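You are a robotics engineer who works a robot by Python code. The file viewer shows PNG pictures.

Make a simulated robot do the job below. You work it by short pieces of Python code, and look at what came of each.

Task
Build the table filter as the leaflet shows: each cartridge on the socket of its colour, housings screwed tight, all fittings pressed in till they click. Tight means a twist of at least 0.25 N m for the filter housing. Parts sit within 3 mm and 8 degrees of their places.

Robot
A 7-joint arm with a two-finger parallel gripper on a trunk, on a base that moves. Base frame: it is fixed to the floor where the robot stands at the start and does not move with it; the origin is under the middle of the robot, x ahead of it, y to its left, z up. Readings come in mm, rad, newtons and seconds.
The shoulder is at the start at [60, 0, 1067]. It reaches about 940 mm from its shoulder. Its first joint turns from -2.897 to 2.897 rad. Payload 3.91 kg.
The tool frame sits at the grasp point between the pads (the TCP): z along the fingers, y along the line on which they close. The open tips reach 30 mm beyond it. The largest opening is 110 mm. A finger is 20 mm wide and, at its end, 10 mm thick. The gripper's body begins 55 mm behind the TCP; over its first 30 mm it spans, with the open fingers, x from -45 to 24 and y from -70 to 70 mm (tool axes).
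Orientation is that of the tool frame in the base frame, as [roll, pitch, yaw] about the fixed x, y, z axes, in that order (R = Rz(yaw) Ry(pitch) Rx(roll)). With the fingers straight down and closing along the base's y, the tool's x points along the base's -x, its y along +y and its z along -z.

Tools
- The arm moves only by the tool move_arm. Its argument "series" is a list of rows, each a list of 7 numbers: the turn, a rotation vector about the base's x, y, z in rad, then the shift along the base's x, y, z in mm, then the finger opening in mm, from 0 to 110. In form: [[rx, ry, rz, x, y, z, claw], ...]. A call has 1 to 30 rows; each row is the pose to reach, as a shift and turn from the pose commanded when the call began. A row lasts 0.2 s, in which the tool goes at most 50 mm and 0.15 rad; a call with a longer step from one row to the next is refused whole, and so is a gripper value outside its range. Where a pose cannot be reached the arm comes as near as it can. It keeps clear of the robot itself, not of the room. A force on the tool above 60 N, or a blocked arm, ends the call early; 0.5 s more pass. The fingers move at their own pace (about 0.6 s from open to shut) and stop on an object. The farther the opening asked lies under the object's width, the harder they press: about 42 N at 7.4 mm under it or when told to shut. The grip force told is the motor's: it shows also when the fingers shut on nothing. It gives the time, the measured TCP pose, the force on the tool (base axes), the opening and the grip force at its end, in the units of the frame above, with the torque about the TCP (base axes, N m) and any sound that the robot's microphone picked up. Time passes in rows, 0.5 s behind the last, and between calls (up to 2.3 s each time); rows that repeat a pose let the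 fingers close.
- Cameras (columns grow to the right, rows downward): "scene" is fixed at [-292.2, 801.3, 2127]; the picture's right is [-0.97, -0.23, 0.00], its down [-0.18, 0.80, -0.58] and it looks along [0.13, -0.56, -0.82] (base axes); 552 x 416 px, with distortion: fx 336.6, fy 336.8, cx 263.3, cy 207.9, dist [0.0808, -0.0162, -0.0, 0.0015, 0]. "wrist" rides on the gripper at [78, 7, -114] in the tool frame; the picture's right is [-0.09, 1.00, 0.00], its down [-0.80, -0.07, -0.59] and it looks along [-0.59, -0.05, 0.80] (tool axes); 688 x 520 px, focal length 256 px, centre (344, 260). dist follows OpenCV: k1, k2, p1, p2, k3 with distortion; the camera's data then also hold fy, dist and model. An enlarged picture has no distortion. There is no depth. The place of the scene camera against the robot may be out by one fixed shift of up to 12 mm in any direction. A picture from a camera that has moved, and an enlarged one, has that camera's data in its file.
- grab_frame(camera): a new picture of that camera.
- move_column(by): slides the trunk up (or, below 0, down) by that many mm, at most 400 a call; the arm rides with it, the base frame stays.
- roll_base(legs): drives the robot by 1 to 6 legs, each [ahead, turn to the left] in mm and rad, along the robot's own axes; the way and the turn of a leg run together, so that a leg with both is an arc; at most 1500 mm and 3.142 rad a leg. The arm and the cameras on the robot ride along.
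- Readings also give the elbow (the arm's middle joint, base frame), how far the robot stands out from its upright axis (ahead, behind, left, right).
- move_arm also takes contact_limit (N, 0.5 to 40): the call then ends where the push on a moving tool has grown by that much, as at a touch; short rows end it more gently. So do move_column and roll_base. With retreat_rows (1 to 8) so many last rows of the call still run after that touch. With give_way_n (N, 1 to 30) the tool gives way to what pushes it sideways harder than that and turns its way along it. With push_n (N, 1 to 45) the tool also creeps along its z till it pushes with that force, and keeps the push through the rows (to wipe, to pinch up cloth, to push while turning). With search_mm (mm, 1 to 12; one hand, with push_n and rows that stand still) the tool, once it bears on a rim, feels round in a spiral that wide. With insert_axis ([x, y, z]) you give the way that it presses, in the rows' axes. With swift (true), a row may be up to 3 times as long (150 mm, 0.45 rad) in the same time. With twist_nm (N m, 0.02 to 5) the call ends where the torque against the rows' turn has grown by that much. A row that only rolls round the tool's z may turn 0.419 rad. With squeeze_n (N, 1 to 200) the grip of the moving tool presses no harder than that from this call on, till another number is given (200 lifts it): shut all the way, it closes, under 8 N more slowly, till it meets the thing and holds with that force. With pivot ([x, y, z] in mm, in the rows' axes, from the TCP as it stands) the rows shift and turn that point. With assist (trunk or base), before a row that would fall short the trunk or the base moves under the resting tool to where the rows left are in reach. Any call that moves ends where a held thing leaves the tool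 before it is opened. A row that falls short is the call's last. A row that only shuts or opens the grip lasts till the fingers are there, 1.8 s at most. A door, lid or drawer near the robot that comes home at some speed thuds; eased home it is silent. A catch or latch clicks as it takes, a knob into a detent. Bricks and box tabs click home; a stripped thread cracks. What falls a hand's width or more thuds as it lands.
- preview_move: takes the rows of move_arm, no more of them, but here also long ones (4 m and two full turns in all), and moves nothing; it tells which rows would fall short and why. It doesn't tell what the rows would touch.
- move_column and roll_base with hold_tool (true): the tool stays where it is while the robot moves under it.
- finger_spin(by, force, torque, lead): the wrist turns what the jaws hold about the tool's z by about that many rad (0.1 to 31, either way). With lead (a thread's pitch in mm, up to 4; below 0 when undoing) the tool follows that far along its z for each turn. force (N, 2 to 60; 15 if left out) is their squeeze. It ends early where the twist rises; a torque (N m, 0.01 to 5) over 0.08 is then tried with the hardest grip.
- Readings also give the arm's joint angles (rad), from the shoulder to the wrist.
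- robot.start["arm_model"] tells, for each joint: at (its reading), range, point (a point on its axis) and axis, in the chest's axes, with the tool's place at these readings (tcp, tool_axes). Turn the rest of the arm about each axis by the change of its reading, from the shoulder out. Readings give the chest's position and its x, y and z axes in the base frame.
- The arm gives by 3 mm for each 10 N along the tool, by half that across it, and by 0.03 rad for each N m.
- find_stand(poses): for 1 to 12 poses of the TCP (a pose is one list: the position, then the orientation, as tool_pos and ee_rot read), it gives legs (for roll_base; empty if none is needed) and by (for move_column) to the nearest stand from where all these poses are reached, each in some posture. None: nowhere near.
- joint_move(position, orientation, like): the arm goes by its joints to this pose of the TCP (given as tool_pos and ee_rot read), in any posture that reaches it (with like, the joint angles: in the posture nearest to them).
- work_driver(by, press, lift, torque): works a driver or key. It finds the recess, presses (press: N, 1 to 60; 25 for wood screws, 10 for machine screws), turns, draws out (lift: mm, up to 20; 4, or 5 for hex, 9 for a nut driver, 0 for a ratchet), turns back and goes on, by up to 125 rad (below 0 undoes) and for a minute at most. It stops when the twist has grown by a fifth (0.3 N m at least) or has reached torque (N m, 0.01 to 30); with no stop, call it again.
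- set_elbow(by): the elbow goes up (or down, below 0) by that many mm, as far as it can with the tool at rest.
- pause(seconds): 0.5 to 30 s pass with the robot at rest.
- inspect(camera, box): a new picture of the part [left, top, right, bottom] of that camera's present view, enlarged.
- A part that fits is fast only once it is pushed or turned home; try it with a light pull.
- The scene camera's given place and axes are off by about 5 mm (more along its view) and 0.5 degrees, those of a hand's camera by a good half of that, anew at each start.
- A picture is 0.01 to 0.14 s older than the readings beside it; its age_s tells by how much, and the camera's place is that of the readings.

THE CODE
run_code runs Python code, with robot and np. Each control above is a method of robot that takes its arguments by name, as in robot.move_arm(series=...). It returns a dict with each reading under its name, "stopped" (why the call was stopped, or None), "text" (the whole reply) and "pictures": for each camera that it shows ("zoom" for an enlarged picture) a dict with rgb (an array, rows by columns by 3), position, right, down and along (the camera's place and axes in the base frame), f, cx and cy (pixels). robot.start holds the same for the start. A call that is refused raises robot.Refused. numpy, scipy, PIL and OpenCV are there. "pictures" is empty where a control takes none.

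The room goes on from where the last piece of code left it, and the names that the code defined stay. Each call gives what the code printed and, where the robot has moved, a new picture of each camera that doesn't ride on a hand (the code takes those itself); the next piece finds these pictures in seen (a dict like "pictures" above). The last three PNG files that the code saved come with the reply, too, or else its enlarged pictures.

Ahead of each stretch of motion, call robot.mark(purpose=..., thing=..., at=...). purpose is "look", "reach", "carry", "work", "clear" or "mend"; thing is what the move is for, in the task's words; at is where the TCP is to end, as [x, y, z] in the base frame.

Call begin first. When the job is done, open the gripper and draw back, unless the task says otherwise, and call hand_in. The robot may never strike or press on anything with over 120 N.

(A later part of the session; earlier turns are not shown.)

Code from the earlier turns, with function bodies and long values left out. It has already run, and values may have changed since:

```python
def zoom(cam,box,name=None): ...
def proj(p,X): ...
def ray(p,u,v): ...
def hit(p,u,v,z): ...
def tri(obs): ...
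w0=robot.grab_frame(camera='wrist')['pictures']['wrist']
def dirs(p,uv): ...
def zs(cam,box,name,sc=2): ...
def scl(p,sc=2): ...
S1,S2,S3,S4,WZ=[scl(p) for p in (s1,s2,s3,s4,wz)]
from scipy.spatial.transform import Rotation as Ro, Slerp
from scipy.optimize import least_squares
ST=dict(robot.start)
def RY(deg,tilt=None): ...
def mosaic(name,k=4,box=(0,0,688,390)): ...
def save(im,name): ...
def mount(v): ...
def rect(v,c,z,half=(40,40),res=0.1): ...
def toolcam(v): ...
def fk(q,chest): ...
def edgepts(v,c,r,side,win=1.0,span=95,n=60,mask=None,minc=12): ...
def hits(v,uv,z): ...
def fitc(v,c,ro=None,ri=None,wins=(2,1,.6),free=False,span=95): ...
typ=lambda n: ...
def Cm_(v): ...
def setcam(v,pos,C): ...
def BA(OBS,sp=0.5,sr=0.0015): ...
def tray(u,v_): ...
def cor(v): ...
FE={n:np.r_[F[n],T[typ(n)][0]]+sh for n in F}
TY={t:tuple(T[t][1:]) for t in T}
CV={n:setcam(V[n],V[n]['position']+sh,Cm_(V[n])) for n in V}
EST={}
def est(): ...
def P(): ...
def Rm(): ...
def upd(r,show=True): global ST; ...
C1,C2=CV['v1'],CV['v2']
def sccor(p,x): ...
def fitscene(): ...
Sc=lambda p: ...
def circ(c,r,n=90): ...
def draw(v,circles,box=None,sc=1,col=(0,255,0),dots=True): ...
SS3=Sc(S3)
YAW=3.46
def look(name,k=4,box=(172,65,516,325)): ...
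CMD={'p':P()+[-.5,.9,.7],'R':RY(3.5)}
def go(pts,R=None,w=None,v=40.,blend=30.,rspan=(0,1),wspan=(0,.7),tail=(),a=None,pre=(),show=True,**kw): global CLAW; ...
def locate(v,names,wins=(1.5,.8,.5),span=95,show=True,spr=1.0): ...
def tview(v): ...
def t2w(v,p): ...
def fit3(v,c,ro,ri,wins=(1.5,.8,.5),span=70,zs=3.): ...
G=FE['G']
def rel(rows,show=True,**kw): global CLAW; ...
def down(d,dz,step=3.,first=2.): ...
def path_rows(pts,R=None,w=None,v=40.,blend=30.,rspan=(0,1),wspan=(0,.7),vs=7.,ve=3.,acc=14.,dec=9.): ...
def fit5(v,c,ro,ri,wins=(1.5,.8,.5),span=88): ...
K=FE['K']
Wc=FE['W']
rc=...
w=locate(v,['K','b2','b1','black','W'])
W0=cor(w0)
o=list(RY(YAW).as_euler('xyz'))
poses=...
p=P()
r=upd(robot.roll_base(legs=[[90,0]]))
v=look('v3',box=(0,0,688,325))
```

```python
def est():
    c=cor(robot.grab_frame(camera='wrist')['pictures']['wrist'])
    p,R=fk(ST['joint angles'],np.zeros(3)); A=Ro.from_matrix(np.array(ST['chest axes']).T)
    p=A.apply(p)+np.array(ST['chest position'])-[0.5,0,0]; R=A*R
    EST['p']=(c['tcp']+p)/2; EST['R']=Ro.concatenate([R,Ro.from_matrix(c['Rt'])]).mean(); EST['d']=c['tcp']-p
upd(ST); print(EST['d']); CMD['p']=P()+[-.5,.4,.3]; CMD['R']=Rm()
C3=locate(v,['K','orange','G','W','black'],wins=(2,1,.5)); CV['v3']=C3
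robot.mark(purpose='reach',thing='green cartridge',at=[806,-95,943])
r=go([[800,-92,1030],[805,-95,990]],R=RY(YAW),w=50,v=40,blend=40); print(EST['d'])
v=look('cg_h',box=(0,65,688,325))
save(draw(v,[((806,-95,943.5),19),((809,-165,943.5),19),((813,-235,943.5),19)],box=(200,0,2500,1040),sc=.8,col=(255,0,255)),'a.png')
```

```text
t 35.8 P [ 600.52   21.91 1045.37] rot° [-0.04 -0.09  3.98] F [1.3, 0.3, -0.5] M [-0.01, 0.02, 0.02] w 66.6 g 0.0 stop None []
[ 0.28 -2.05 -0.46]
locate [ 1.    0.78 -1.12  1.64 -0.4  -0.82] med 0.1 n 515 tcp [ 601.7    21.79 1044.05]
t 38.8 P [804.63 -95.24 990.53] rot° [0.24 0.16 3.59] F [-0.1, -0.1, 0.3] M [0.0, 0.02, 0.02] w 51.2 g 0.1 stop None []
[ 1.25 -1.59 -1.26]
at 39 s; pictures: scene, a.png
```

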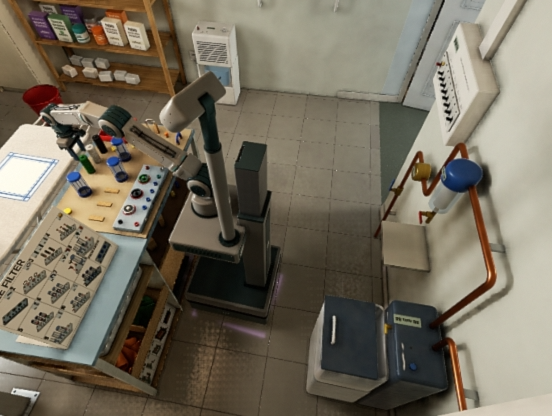

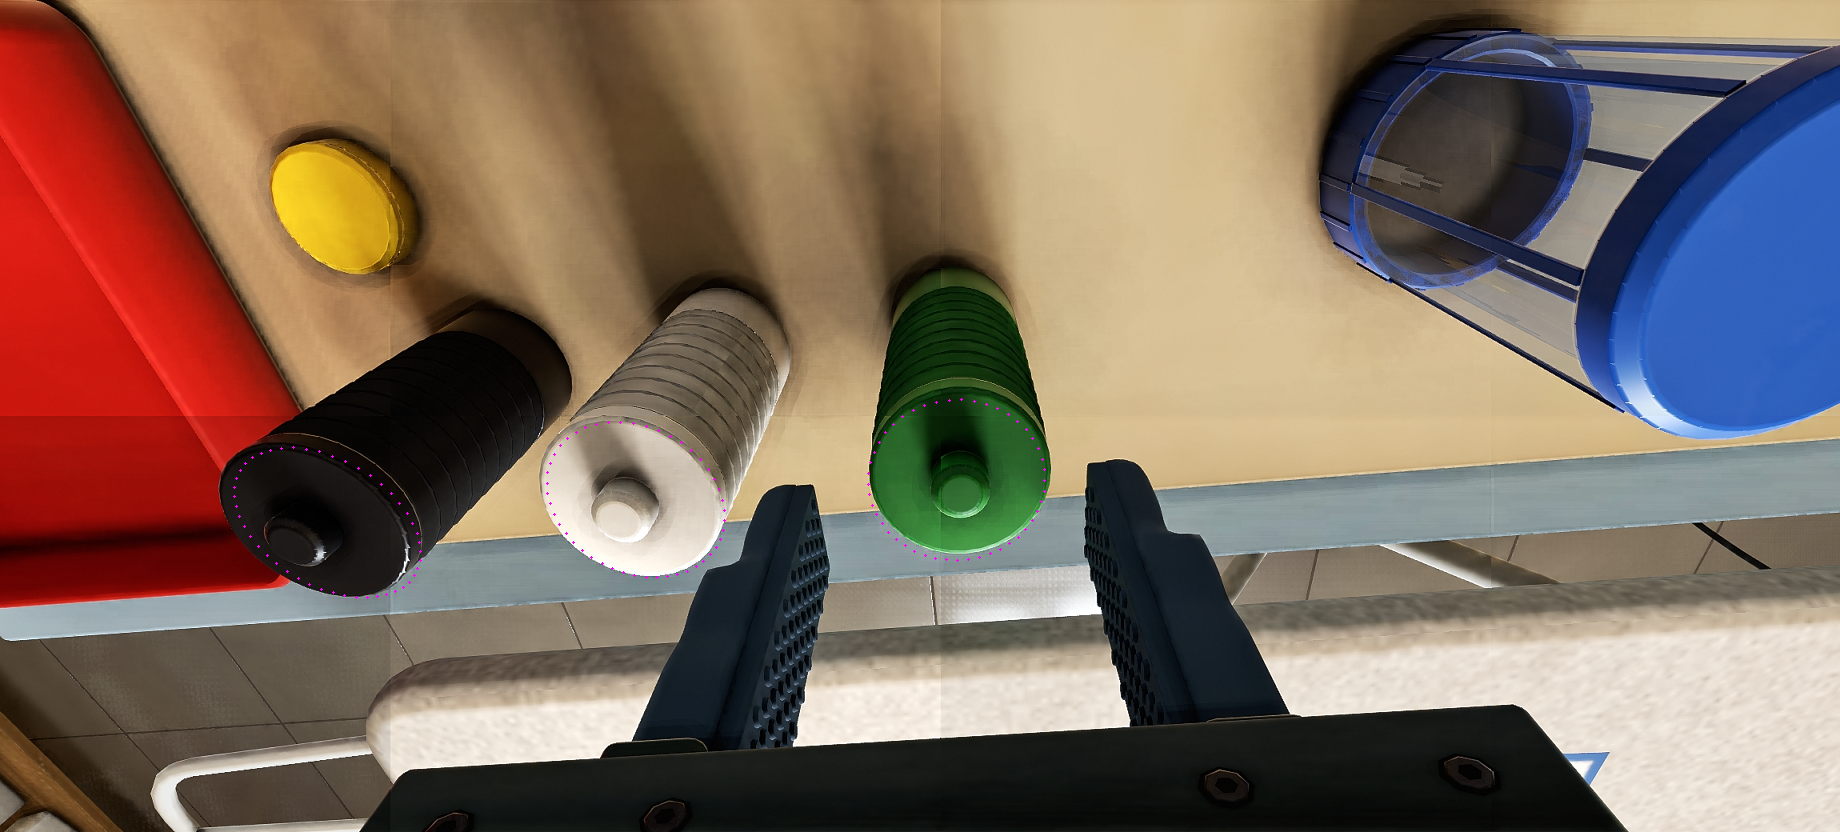

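```python
ZB=847.6
def fitcyl(v,c,r,zt,zb=ZB,wins=(3,1.5,.6),span=80,fix=False,rb=None):
    x=np.array([c[0],c[1],r,zt],float)
    for win in wins:
        et=edgepts(v,[x[0],x[1],x[3]],x[2],'far',win,span); eb=edgepts(v,[x[0],x[1],zb],x[2] if rb is None else rb,'near',win,span,minc=8)
        def f(x):
            d=np.r_[np.linalg.norm(hits(v,et,x[3])[:,:2]-x[:2],axis=1)-x[2],np.linalg.norm(hits(v,eb,zb)[:,:2]-x[:2],axis=1)-(x[2] if rb is None else rb)]/.2
            return np.r_[np.sign(d)*np.sqrt(np.log1p(d*d))/2.5,(x[2]-r)*(20 if fix else .5),(x[3]-zt)*(2 if fix else .2)]
        s_=least_squares(f,x); x=s_.x
    return x,np.median(abs(s_.fun)).round(2),len(et),len(eb)
CA={}
for n,c in dict(g=(803.5,-95),w=(808,-166),k=(812,-237)).items():
    x=fitcyl(v,c,19,943.5); print(n,x); CA[n]=x[0]
x=fitcyl(v,(764,-262),16,857); print('cap2',x); CA['c2']=x[0]
x=fitcyl(v,(760,35),28.5,966); print('h1',x); CA['h1']=x[0]
save(draw(v,[((x[0],x[1],z),x[2]) for x in CA.values() for z in (ZB,x[3])],box=(400,100,1700,800),sc=1.4,col=(255,0,255)),'a.png')
print(v['tcp'])
```

```text
g (array([802.99, -94.23,  19.31, 944.46]), np.float64(0.2), 55, 59)
w (array([ 806.55, -164.52,   19.04,  946.6 ]), np.float64(0.09), 60, 57)
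k (array([ 810.59, -234.74,   18.9 ,  946.87]), np.float64(0.09), 60, 56)
cap2 (array([ 762.81, -259.8 ,   15.1 ,  862.02]), np.float64(0.18), 60, 52)
h1 (array([758.56,  35.03,  27.87, 971.67]), np.float64(0.32), 29, 39)
[805.26 -96.04 989.9 ]
at 39 s; pictures: a.png
```

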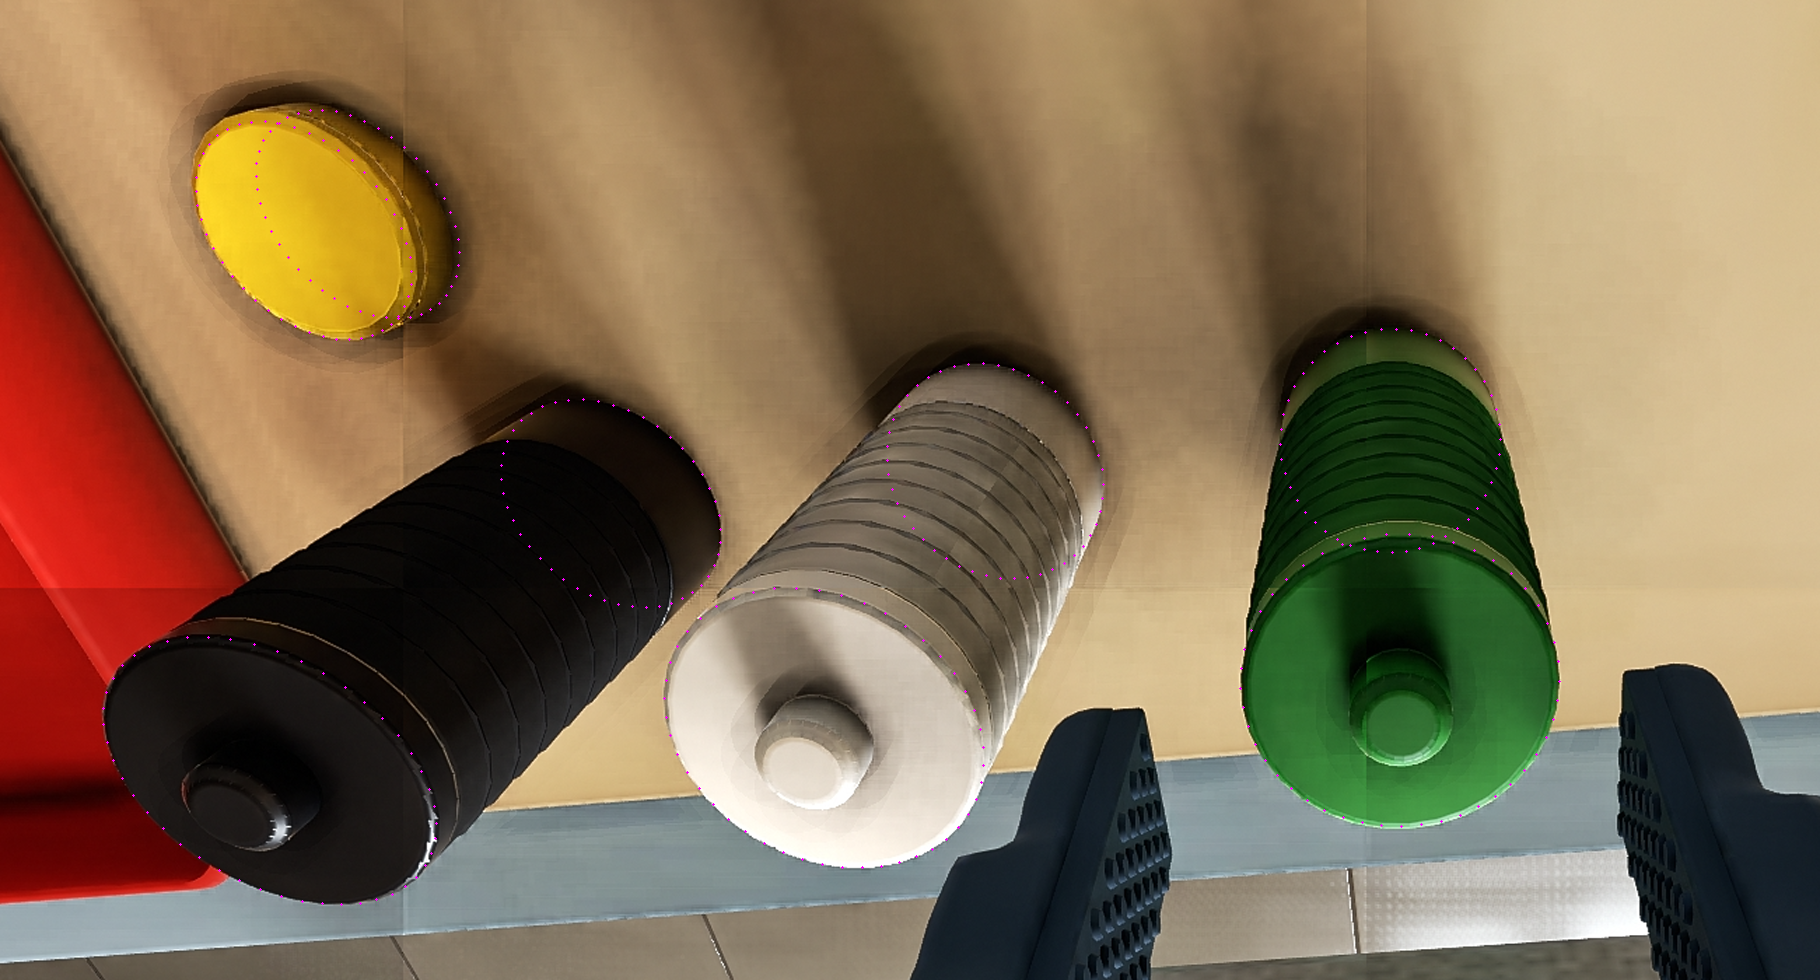

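```python
x=fitcyl(v,(802.5,-94.3),19,946.8,fix=True,wins=(1.5,.8,.5)); print(x); CA['g']=x[0]
def gorel(v,pts,**kw):
    """points given in the frame of view v (whose tcp is the present pose)"""
    d=P()-v['tcp']; return go([np.array(q,float)+d for q in pts],a=0.,**kw)
c=CA['g']
r=gorel(v,[[c[0],c[1],978],[c[0],c[1],946]],v=16,blend=8,R=RY(YAW),tail=[0],squeeze_n=35)
v=look('cg_g'); tv=tview(v)
top=fit3(tv,[0,0,1],19,None,wins=(3,1.5,.6),span=80); print(top)
x=fitcyl(tv,top[0],19,top[0][2],zb=top[0][2]-99,fix=True); print(x)
save(draw(tv,[((x[0][0],x[0][1],z),19) for z in (x[0][3],x[0][3]-99)],box=(300,200,1100,1000),sc=1.2,col=(255,0,255)),'a.png')
```

```text
(array([802.35, -94.22,  18.99, 946.49]), np.float64(0.17), 59, 55)
Traceback (most recent call last):
  File "code30", line 7, in <module>
    r=gorel(v,[[c[0],c[1],978],[c[0],c[1],946]],v=16,blend=8,R=RY(YAW),tail=[0],squeeze_n=35)
TypeError: gorel() got multiple values for argument 'v'
at 39 s; pictures: none, as the robot has not moved
```

```python
def gorel(view,pts,**kw):
    d=P()-view['tcp']; return go([np.array(q,float)+d for q in pts],a=0.,**kw)
c=CA['g']
r=gorel(v,[[c[0],c[1],978],[c[0],c[1],946]],v=16,blend=8,R=RY(YAW),tail=[0],squeeze_n=35)
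v=look('cg_g'); tv=tview(v)
top=fit3(tv,[0,0,1],19,None,wins=(3,1.5,.6),span=80); print(top)
x=fitcyl(tv,top[0],19,top[0][2],zb=top[0][2]-99,fix=True); print(x)
save(draw(tv,[((x[0][0],x[0][1],z),19) for z in (x[0][3],x[0][3]-99)],box=(300,200,1100,1000),sc=1.2,col=(255,0,255)),'a.png')
```

```text
t 41.0 P [801.82 -94.17 945.44] rot° [-0.03  0.07  3.23] F [0.2, 0.0, -0.1] M [-0.04, 0.04, -0.03] w 37.2 g 32.8 stop None []
(array([-3.06,  0.08,  3.73]), np.float64(0.34), 56)
(array([-3.17,  0.03, 19.  ,  3.81]), np.float64(0.31), 57, 37)
at 41 s; pictures: scene, a.png
```

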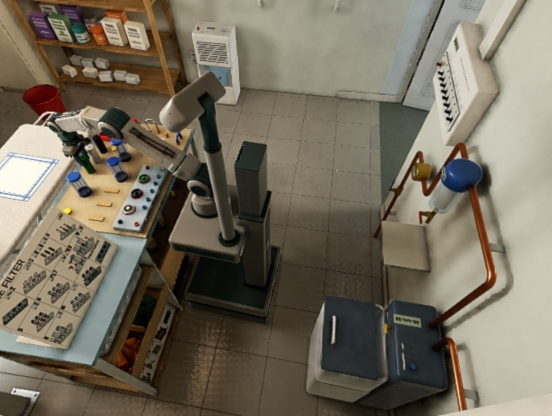

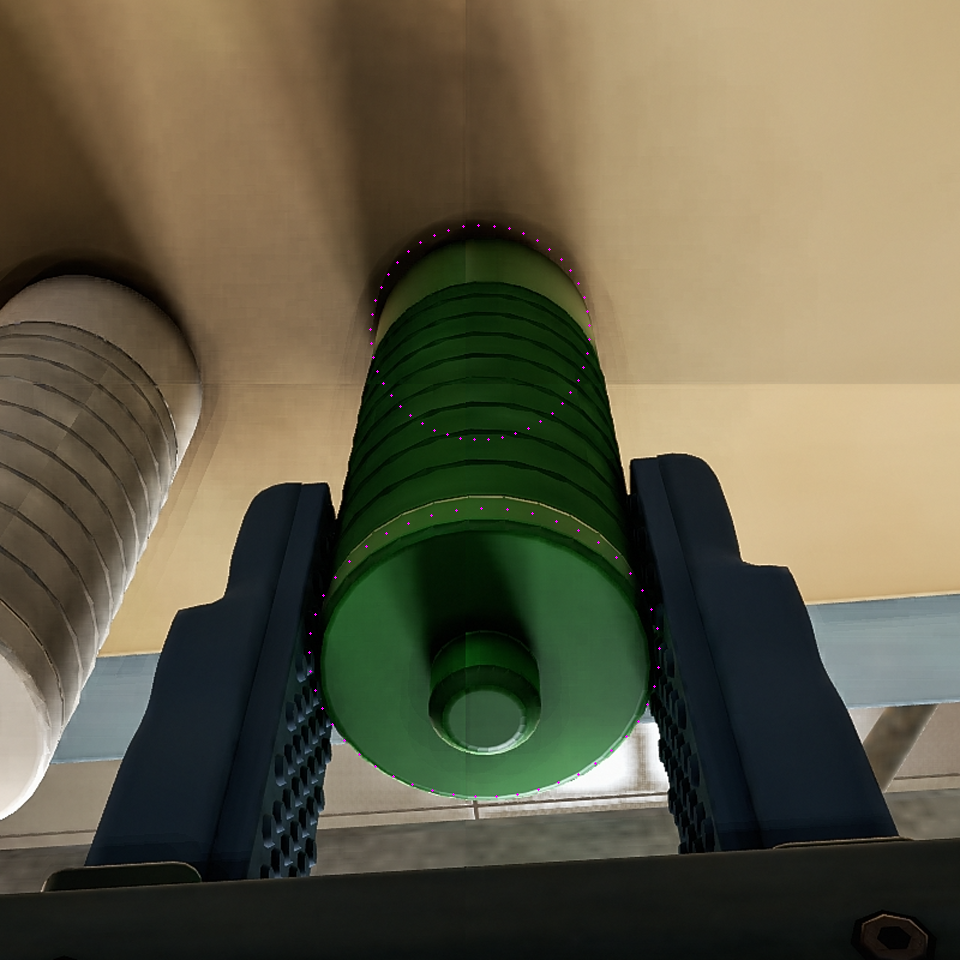

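```python
def fitheld(tv,zt,r,L,c=(0,0),rb=None,wins=(2.5,1.2,.5)):
    a=fitc(tv,[*c,zt],ro=r,wins=wins,span=70)[:3]; b=fitc(tv,[*a[0][:2],zt-L],ri=rb or r,wins=wins,span=80)[:3]
    return a[0],b[0],round(a[2],2),round(b[2],2)
print(fitheld(tv,1.2,19,98.6))
robot.mark(purpose='carry',thing='green cartridge',at=[G[0],G[1],976])
p=P()
r=go([[p[0],p[1],1000],[760,-92,1090],[G[0],G[1],1095],[G[0],G[1],1001]],R=RY(YAW),v=42,blend=45); print(CMD['p'],EST['d'])
v=look('cg_p',box=(86,0,602,325)); tv=tview(v)
h=fitheld(tv,1.2,19,98.6); print(h)
w=locate(v,['K','orange','teal','b4','b3','grey'])
print('off',t2w(w,h[1])-G, 'top off',t2w(w,h[0])-G)
save(draw(w,[(t2w(w,h[1]),19),(t2w(w,h[0]),19),(G,23.7),(G,20.4)],box=(650,400,1500,1250),sc=1.2,col=(255,0,255)),'a.png')
```

```text
(array([-0.48,  0.02,  1.2 ]), array([ -0.4 ,   0.68, -97.4 ]), np.float64(0.09), np.float64(0.03))
t 44.8 P [ 510.58  -82.87 1001.03] rot° [ 0.01 -0.07  3.31] F [0.9, 0.5, -0.7] M [0.0, 0.02, 0.01] w 37.2 g 32.5 stop None []
[ 509.66  -82.35 1001.14] [-0.19 -1.06 -0.29]
(array([-0.26, -0.05,  1.2 ]), array([ -0.49,   0.58, -97.4 ]), np.float64(0.03), np.float64(0.02))
locate [ 0.15  0.93 -0.97  0.48 -0.21 -0.72] med 0.09 n 672 tcp [510.66 -82.47 999.93]
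off [ 0.62  0.68 11.39] top off [  0.75  -0.05 109.99]
at 45 s; pictures: scene, a.png
```

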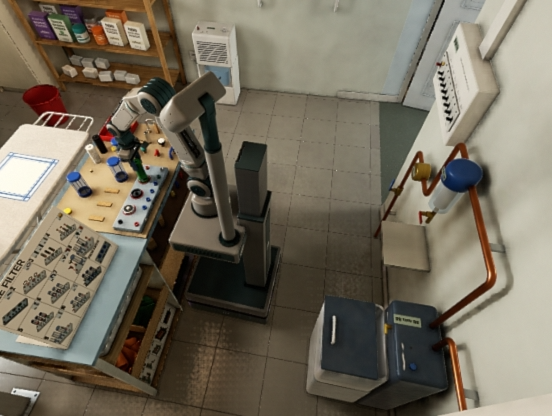

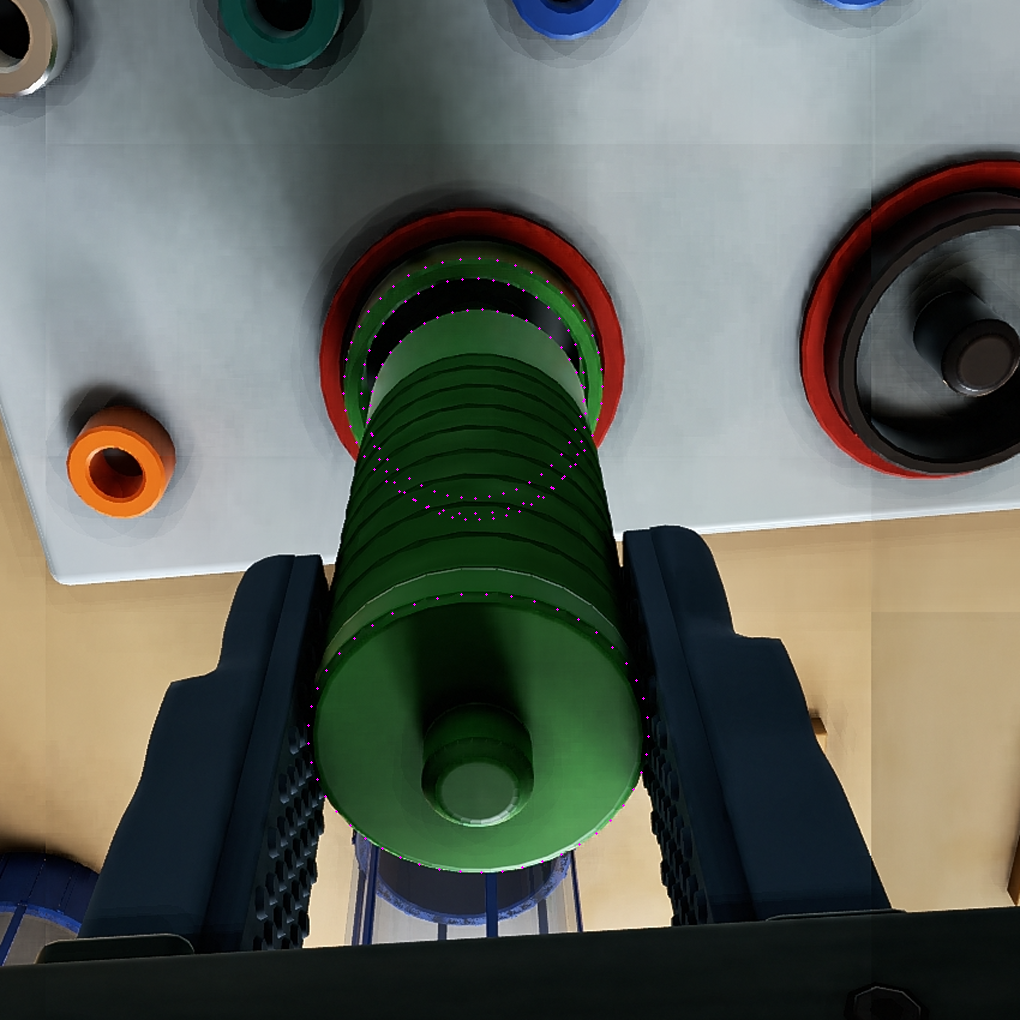

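```python
r=rel(down((-.4,-.6),28,3.3),contact_limit=12)
v=look('cg_d',box=(172,65,516,325)); tv=tview(v)
w=locate(v,['K','teal','b4','b3','orange'])
t=fitc(tv,[0,0,1.2],ro=19,span=70)[0]; print(t,t2w(w,t))
save(w['rgb'][200:1040,300:1150],'a.png')
```

```text
t 46.9 P [509.9  -82.58 975.63] rot° [-0.18 -0.01  3.23] F [-0.6, -0.2, 7.7] M [-0.1, 0.09, -0.04] w 37.2 g 33.2 stop None []
locate [-0.21  0.35 -0.58  1.04 -0.1   0.47] med 0.1 n 553 tcp [509.96 -82.45 974.64]
[-0.27 -0.05  1.2 ] [509.69 -82.51 975.84]
at 47 s; pictures: scene, a.png
```

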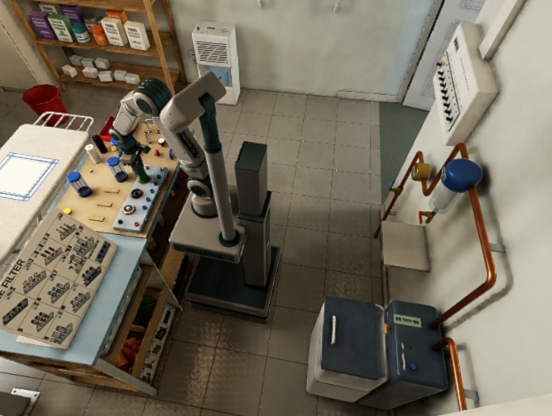

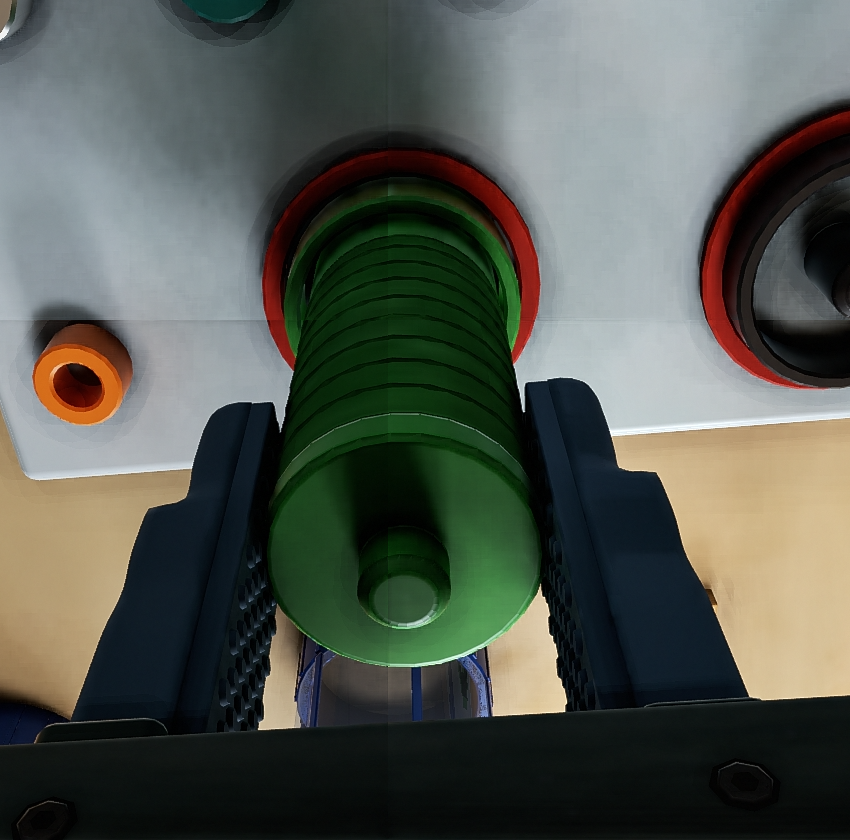

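```python
robot.mark(purpose='work',thing='green cartridge',at=[G[0],G[1],975])
r=rel([[0,0,-2],[0,0,-4],[0,0,-5]])
r=rel([[0,0,4],[0,0,7],[0,0,8.5],[0,0,9.3]])
print(r['text'])
```

```text
t 47.5 P [509.35 -82.01 974.62] rot° [-0.05  0.12  3.26] F [-1.2, 2.9, 19.6] M [0.04, 0.2, 0.0] w 37.2 g 33.0 stop None []
t 48.5 P [510.8  -82.87 975.46] rot° [0.03 0.   3.26] F [0.7, -0.4, 0.4] M [-0.03, 0.0, 0.01] w 37.2 g 32.4 stop None []
time_s: 48.5
tool_pos: [510.1, -83.0, 976.3]
ee_rot: [-3.142, 0.001, -3.087]
wrist_force: [0.7, -0.4, 0.4]
moment: [-0.03, 0.0, 0.01]
width: 37.2
grasp_force: 32.4
joint angles: [0.115, 0.223, -0.127, 2.239, 0.045, 0.681, -0.328]
elbow: [269.5, -17.5, 1430.7]
joints allow a turn about the tool's z of: [4.363, -3.84]
trunk travel left (down, up): [-512.0, 98.0]
robot x, y, heading: [85.0, 3.0, 0.005]
stands out: [475.0, 250.0, 258.0, 258.0]
chest position: [90.5, 0.7, 1067.0]
chest axes: [[1.0, 0.003, 0.0], [-0.003, 1.0, 0.0], [0.0, 0.0, 1.0]]
at 49 s; pictures: scene
```

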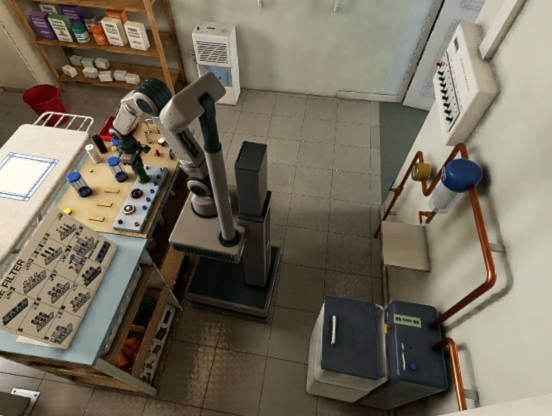

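```python
r=rel([[0,0,1.3],[0,0,2.5],[0,0,2.5],[0,0,2.5]])
v=look('cg_pull',box=(172,65,516,325)); w=locate(v,['K','teal','b4','b3','orange'])
```

```text
t 49.4 P [510.32 -82.71 978.62] rot° [ 0.04 -0.03  3.3 ] F [0.1, -0.7, -0.3] M [0.03, 0.01, -0.04] w 37.2 g 33.4 stop None ['mean force: [-0.13, -0.27, -0.86]']
locate [ 0.13 -0.21 -0.98  0.19  0.2  -0.52] med 0.15 n 543 tcp [510.5  -83.37 977.69]
at 49 s; pictures: scene, 264_zoom.png, 265_zoom.png, 266_zoom.png
```

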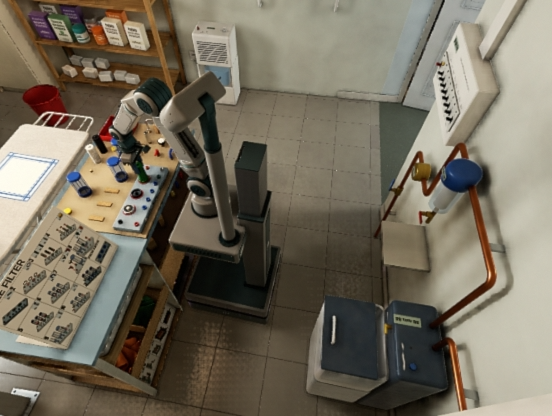

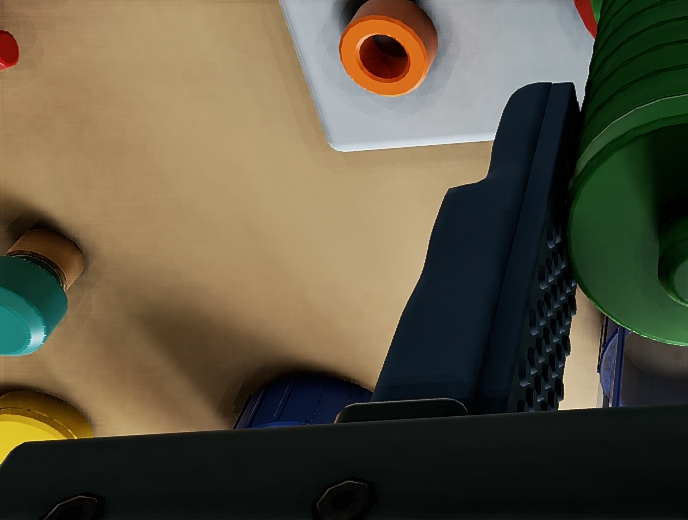

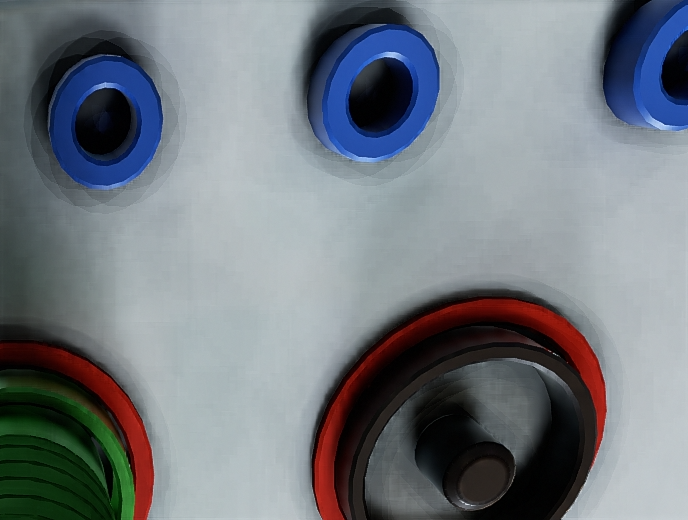

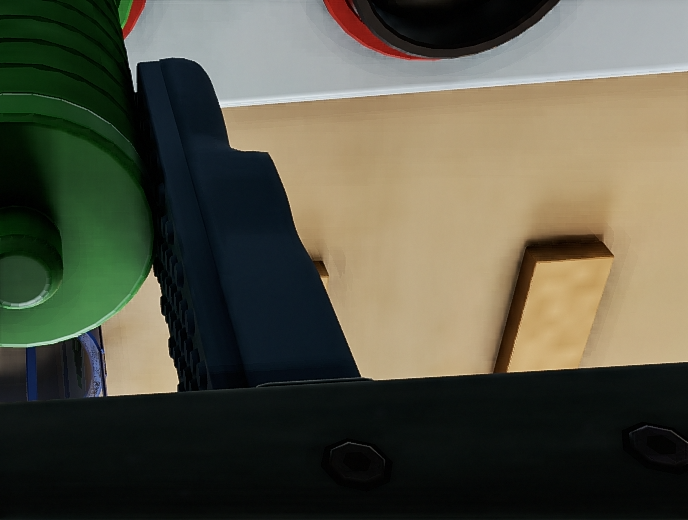

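```python
r=rel([[-.3,.2,-z] for z in (3,6,9,12,15,18)],squeeze_n=200)
print(r['text'])
```

```text
t 50.8 P [509.33 -82.79 975.88] rot° [-0.12 -0.13  3.28] F [-1.2, 0.1, 37.3] M [0.04, 0.23, 0.04] w 37.1 g 41.4 stop None []
time_s: 50.8
tool_pos: [509.8, -81.4, 974.6]
ee_rot: [-3.14, 0.004, -3.084]
wrist_force: [-1.2, 0.1, 37.3]
moment: [0.04, 0.23, 0.04]
width: 37.1
grasp_force: 41.4
joint angles: [0.113, 0.23, -0.127, 2.239, 0.044, 0.674, -0.326]
elbow: [273.0, -15.2, 1427.3]
joints allow a turn about the tool's z of: [4.363, -3.84]
trunk travel left (down, up): [-512.0, 98.0]
robot x, y, heading: [84.9, 3.0, 0.005]
stands out: [475.0, 250.0, 258.0, 258.0]
chest position: [88.5, -0.1, 1068.9]
chest axes: [[1.0, 0.0031, 0.0019], [-0.0031, 1.0, -0.0003], [-0.0019, 0.0003, 1.0]]
at 51 s; pictures: scene
```

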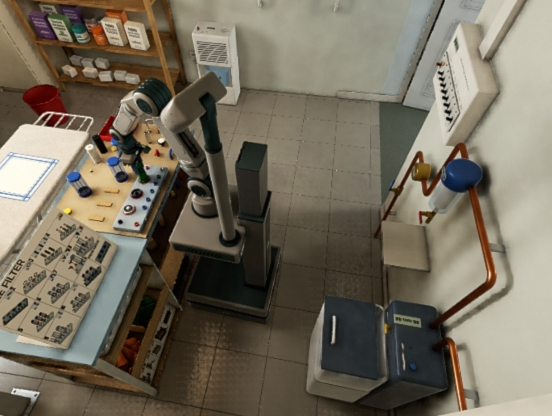

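```python
robot.mark(purpose='clear',thing='green cartridge',at=[G[0],G[1],1030])
r=rel([[0,0,6],[0,0,11],[0,0,13.5],[0,0,13.5,50]])
c=CA['w'][:2]+[-.4,.4]
robot.mark(purpose='reach',thing='white cartridge',at=[c[0],c[1],946])
p=P()
r=go([[p[0],p[1],1040],[*c,1030],[*c,946]],R=RY(YAW),v=42,blend=35,tail=[0],squeeze_n=35)
v=look('cw_g'); tv=tview(v); zt=946.7-P()[2]
h=fitheld(tv,zt,19,98.6); print(h)
save(draw(tv,[(h[0],19),(h[1],19)],box=(300,200,1100,1000),sc=1,col=(255,0,255)),'a.png')
```

```text
t 51.9 P [510.56 -83.25 974.72] rot° [-0.06 -0.21  3.29] F [0.3, 0.3, 0.4] M [-0.01, -0.01, -0.03] w 49.8 g 0.1 stop None []
t 56.5 P [ 805.44 -164.45  945.32] rot° [ 0.08 -0.11  3.23] F [-0.3, 0.9, 0.8] M [-0.03, 0.02, 0.02] w 37.1 g 31.8 stop None []
(array([ 1.18, -0.08,  1.38]), array([  0.58,   0.68, -97.22]), np.float64(0.05), np.float64(0.05))
at 57 s; pictures: scene, a.png
```

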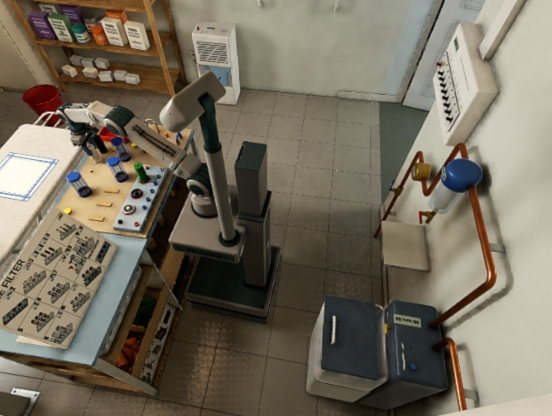

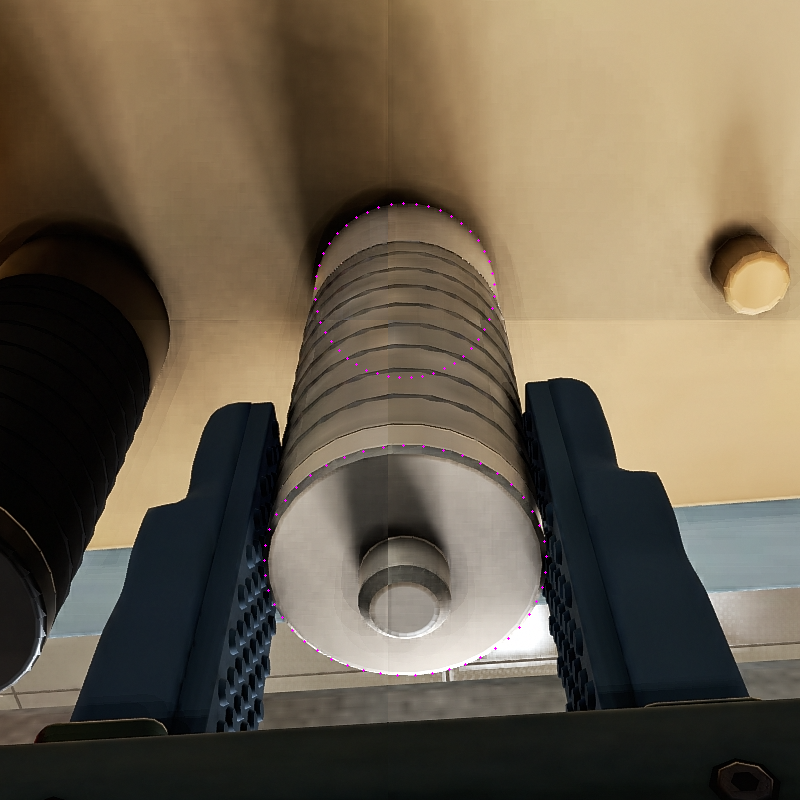

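```python
def carry_cart(S,name,marks,h,via):
    robot.mark(purpose='carry',thing=name,at=[S[0],S[1],976])
    p=P(); t=S[:2]-RY(YAW).apply(h[1]*[-1,1,-1])[:2]
    r=go([[p[0],p[1],1005],via,[*t,1098],[*t,1001]],R=RY(YAW),v=42,blend=45); print(CMD['p'],t)
    v=look('cp',box=(86,0,602,325)); tv=tview(v)
    h=fitheld(tv,h[0][2],19,98.6); print(h)
    w=locate(v,marks); off=t2w(w,h[1])-S
    print('off',off, 'top off',t2w(w,h[0])-S)
    save(draw(w,[(t2w(w,h[1]),19),(t2w(w,h[0]),19),(S,23.7),(S,20.4)],box=(650,400,1500,1250),sc=1,col=(255,0,255)),'a.png')
    return off,h
off,h=carry_cart(Wc,'white cartridge',['K','black','b1','b2','red'],h,[755,-140,1095])
```

```text
t 60.8 P [499.34  96.83 999.87] rot° [-0.02 -0.14  3.25] F [-0.2, 0.7, -0.9] M [-0.02, -0.01, -0.01] w 37.1 g 31.9 stop None []
[ 498.39   96.37 1001.12] [498.32  96.31]
(array([1.19, 0.02, 1.38]), array([  0.45,   0.73, -97.22]), np.float64(0.05), np.float64(0.02))
locate [ 1.2  -0.53  0.33  1.3  -0.56  0.08] med 0.09 n 536 tcp [499.99  96.5  999.36]
off [ 1.82  0.27 11.  ] top off [  2.32  -0.44 109.6 ]
at 61 s; pictures: scene, a.png
```

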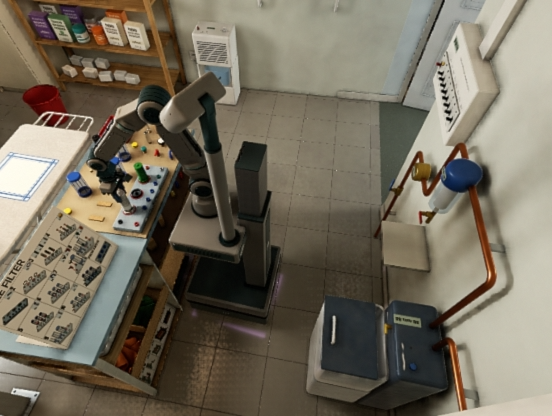

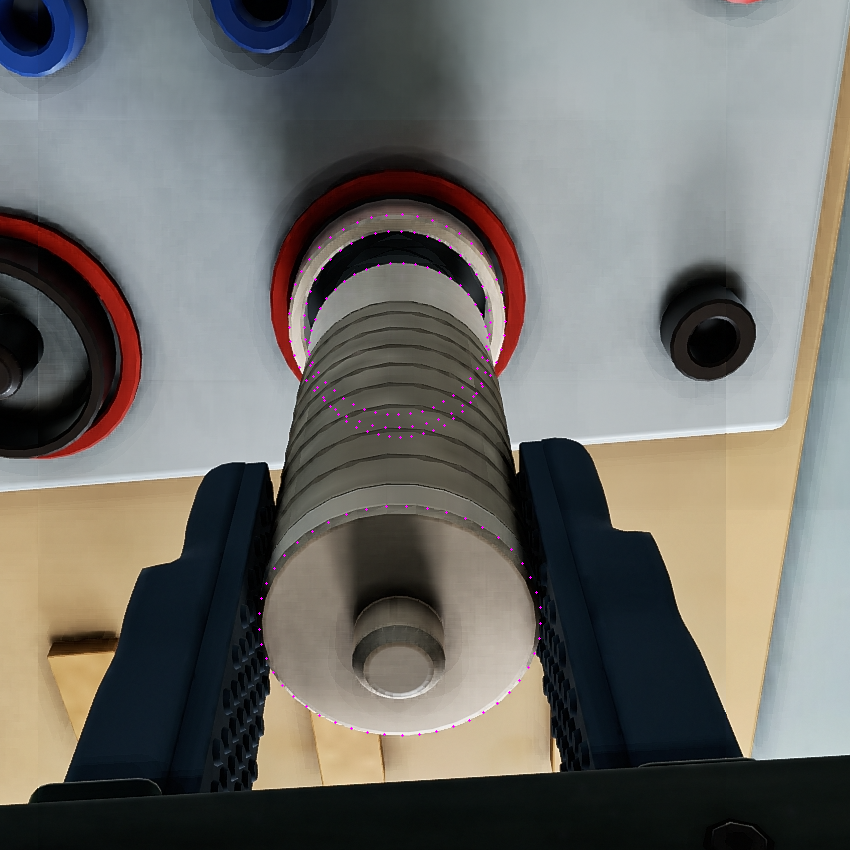

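```python
r=rel(down((-1.5,-.2),28,3.3,first=1.5),contact_limit=10)
v=look('cw_d',box=(172,65,516,325)); tv=tview(v)
w=locate(v,['K','b1','b2','black'])
t=fitc(tv,[0,0,h[0][2]],ro=19,span=70)[0]; print(t,t2w(w,t),Wc)
save(w['rgb'][200:1040,300:1150],'a.png')
```

```text
t 63.1 P [497.36  96.51 975.24] rot° [-0.16 -0.16  3.18] F [-0.3, 0.0, 5.7] M [-0.09, 0.05, -0.05] w 37.1 g 32.0 stop None []
locate [ 1.25 -0.38  0.2   1.29 -0.23  0.75] med 0.09 n 434 tcp [498.09  96.35 974.58]
[1.18 0.03 1.38] [499.26  96.45 975.96] [498.86  97.02 891.14]
at 63 s; pictures: scene, a.png
```

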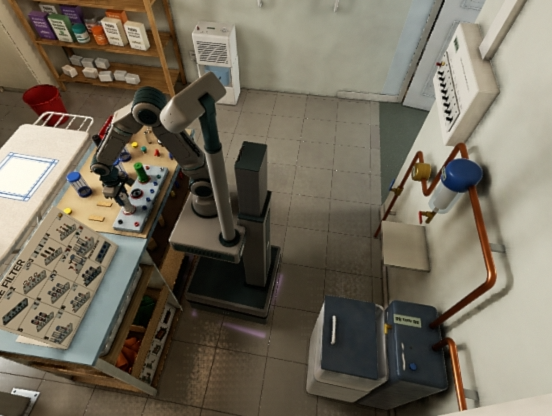

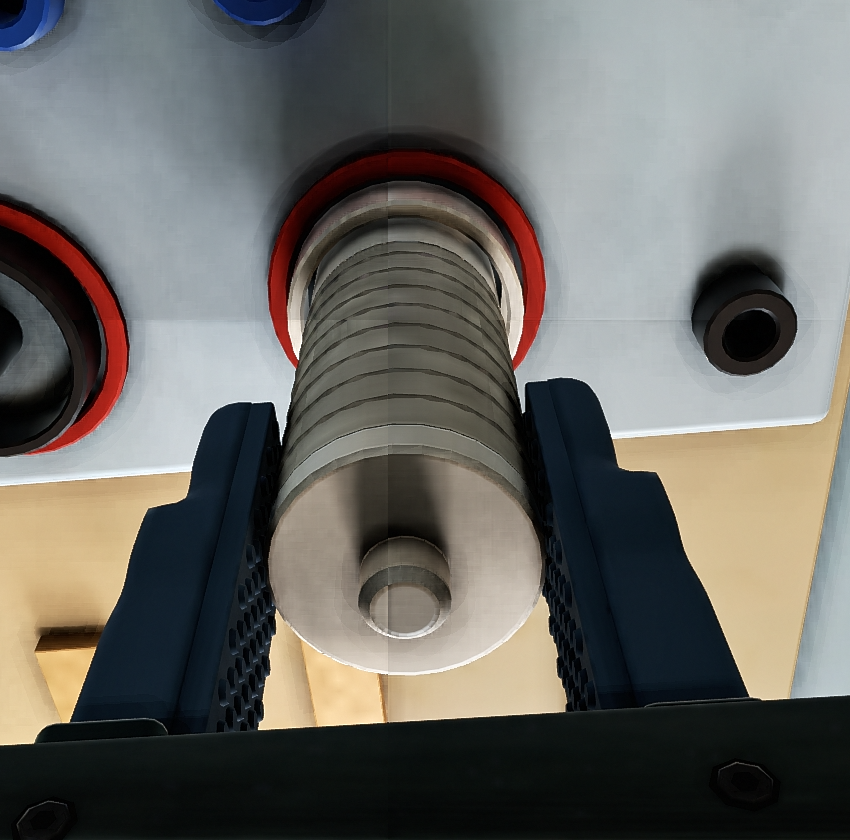

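```python
robot.mark(purpose='clear',thing='white cartridge',at=[Wc[0],Wc[1],1030])
r=rel([[0,0,2,50]])
c=CA['k'][:2]+[-.2,.3]
robot.mark(purpose='reach',thing='black cartridge',at=[c[0],c[1],946])
p=P()
r=go([[p[0],p[1],1045],[765,-195,1030],[*c,1000],[*c,946]],R=RY(YAW),v=42,blend=35,tail=[0],squeeze_n=35)
v=look('ck_g'); tv=tview(v); zt=946.7-P()[2]
h=fitheld(tv,zt,19,98.6); print(h)
save(draw(tv,[(h[0],19),(h[1],19)],box=(300,200,1100,1000),sc=1,col=(255,0,255)),'b.png')
if 36<ST['width']<39 and np.abs(h[1][:2]).max()<3:
    robot.mark(purpose='carry',thing='black cartridge',at=[K[0],K[1],976])
    p=P(); t=K[:2]-RY(YAW).apply(h[1]*[-1,1,-1])[:2]-[.7,0]
    r=go([[p[0],p[1],1000],[750,-190,1098],[*t,1105],[*t,1001.5]],R=RY(YAW),v=42,blend=45); print(CMD['p'],t)
    v=look('cp',box=(86,0,602,325)); tv=tview(v)
    h=fitheld(tv,h[0][2],19,98.6); print(h)
    w=locate(v,['b1','b2','b3','b4','teal']); off=t2w(w,h[1])-K
    print('off',off, 'top off',t2w(w,h[0])-K)
    save(draw(w,[(t2w(w,h[1]),19),(t2w(w,h[0]),19),(K,23.7),(K,20.4)],box=(650,400,1500,1250),sc=1,col=(255,0,255)),'a.png')
```

```text
t 63.9 P [497.66  96.62 975.02] rot° [-0.09 -0.2   3.74] F [-0.1, 0.0, 0.0] M [-0.02, 0.01, 0.03] w 50.0 g 0.1 stop None []
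t 68.9 P [ 811.57 -235.03  945.84] rot° [0.09 0.15 3.29] F [0.4, -0.2, 0.3] M [0.05, 0.01, -0.02] w 37.2 g 31.5 stop None []
(array([ 0.25, -0.49,  0.86]), array([  0.04,   1.03, -97.74]), np.float64(0.06), np.float64(0.04))
t 73.2 P [ 503.94    5.87 1001.55] rot° [0.02 0.1  3.32] F [0.2, 1.0, -0.1] M [-0.01, -0.02, 0.02] w 37.2 g 31.8 stop None []
[ 503.34    6.28 1001.53] [503.54   6.2 ]
(array([ 0.27, -0.49,  0.86]), array([  0.01,   0.9 , -97.74]), np.float64(0.07), np.float64(0.04))
locate [-0.5   0.47  0.25  0.65  0.26  0.23] med 0.09 n 566 tcp [ 503.73    6.18 1000.8 ]
off [-0.72 -0.05 11.91] top off [ -0.19  -1.52 110.51]
at 73 s; pictures: scene, b.png, a.png
```

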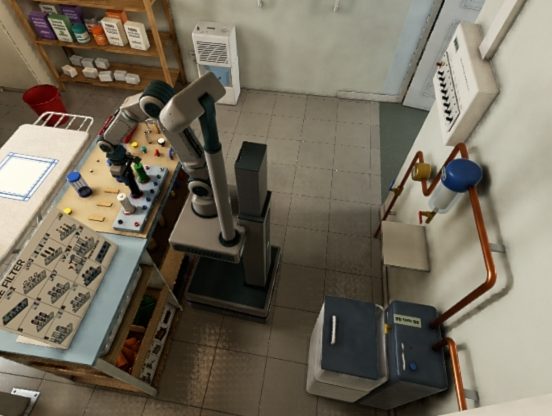

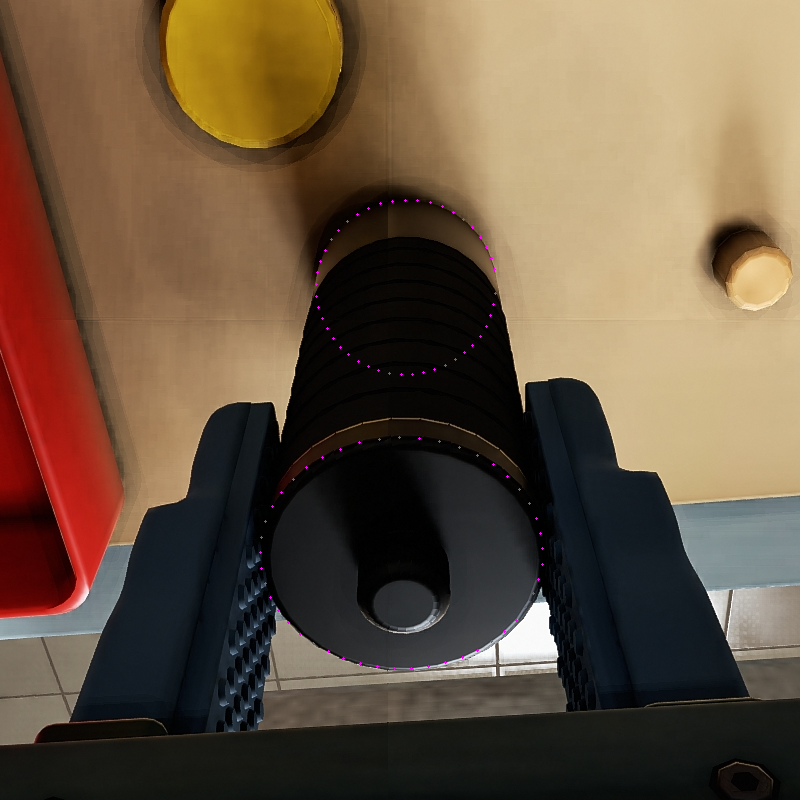

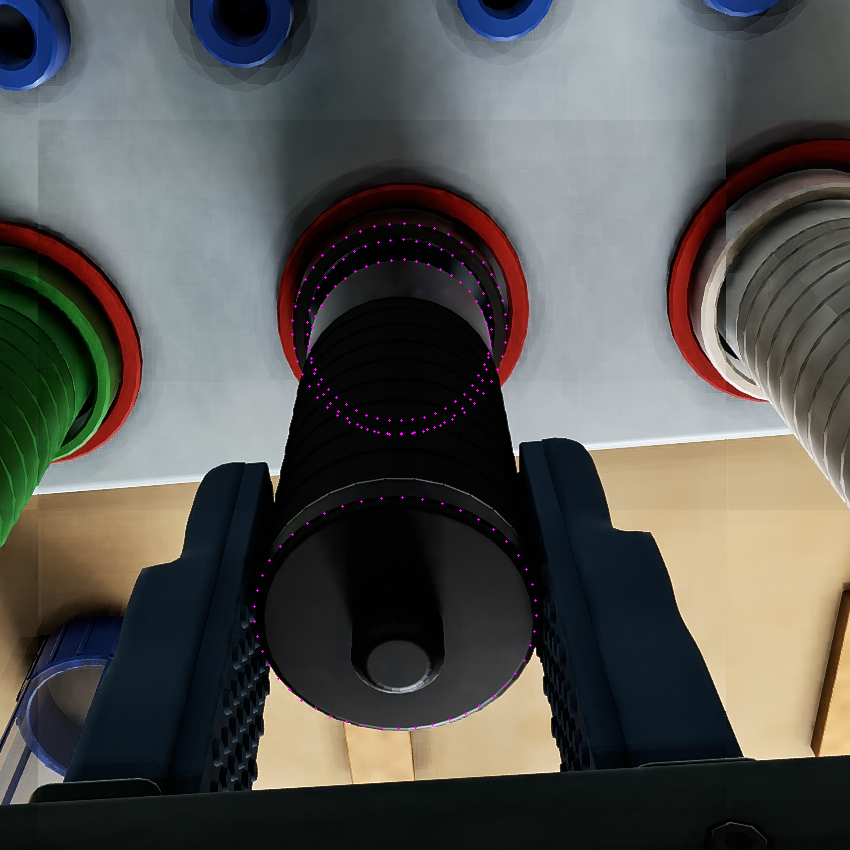

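```python
r=rel(down((.8,0),29,3.4,first=2),contact_limit=10)
v=look('ck_d',box=(86,0,602,325))
w=locate(v,['b1','b2','b3','b4'])
for vn in ('v2','v3'):
    print(vn,'cap3',fitcyl(CV[vn],(673,-310),16,860), 'cap2',fitcyl(CV[vn],(763,-260),16,860))
print('cap2',fitcyl(CV['ck_g'],(763,-260),16,860))
SS4=Sc(S4); print('cap1',[hit(SS4,125,520,z) for z in (858,861)])
save(draw(CV['v3'],[((673,-310,ZB),16),((673,-310,860),16)],box=(280,780,520,980),sc=4,col=(255,0,255)),'a.png')
save(CV['ck_g']['rgb'][0:400,400:800].repeat(2,0).repeat(2,1),'b.png')
```

```text
t 75.3 P [503.26   5.8  973.75] rot° [-0.16  0.11  3.35] F [-0.6, 1.6, 8.3] M [-0.06, 0.07, -0.03] w 37.2 g 31.3 stop None []
locate [ 1.4   0.2   0.12  0.54 -0.31 -0.78] med 0.16 n 444 tcp [505.26   6.47 973.95]
v2 cap3 (array([ 672.84, -308.39,   15.8 ,  859.07]), np.float64(0.21), 59, 56) cap2 (array([ 762.62, -260.09,   14.67,  860.91]), np.float64(0.24), 26, 44)
v3 cap3 (array([ 672.68, -308.37,   15.84,  858.93]), np.float64(0.17), 56, 59) cap2 (array([ 762.41, -260.17,   14.9 ,  860.59]), np.float64(0.22), 56, 44)
cap2 (array([ 763.06, -260.89,   15.22,  860.28]), np.float64(0.25), 56, 51)
cap1 [array([777.78, 148.54, 858.  ]), array([775.24, 150.1 , 861.  ])]
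at 75 s; pictures: scene, a.png, b.png
```

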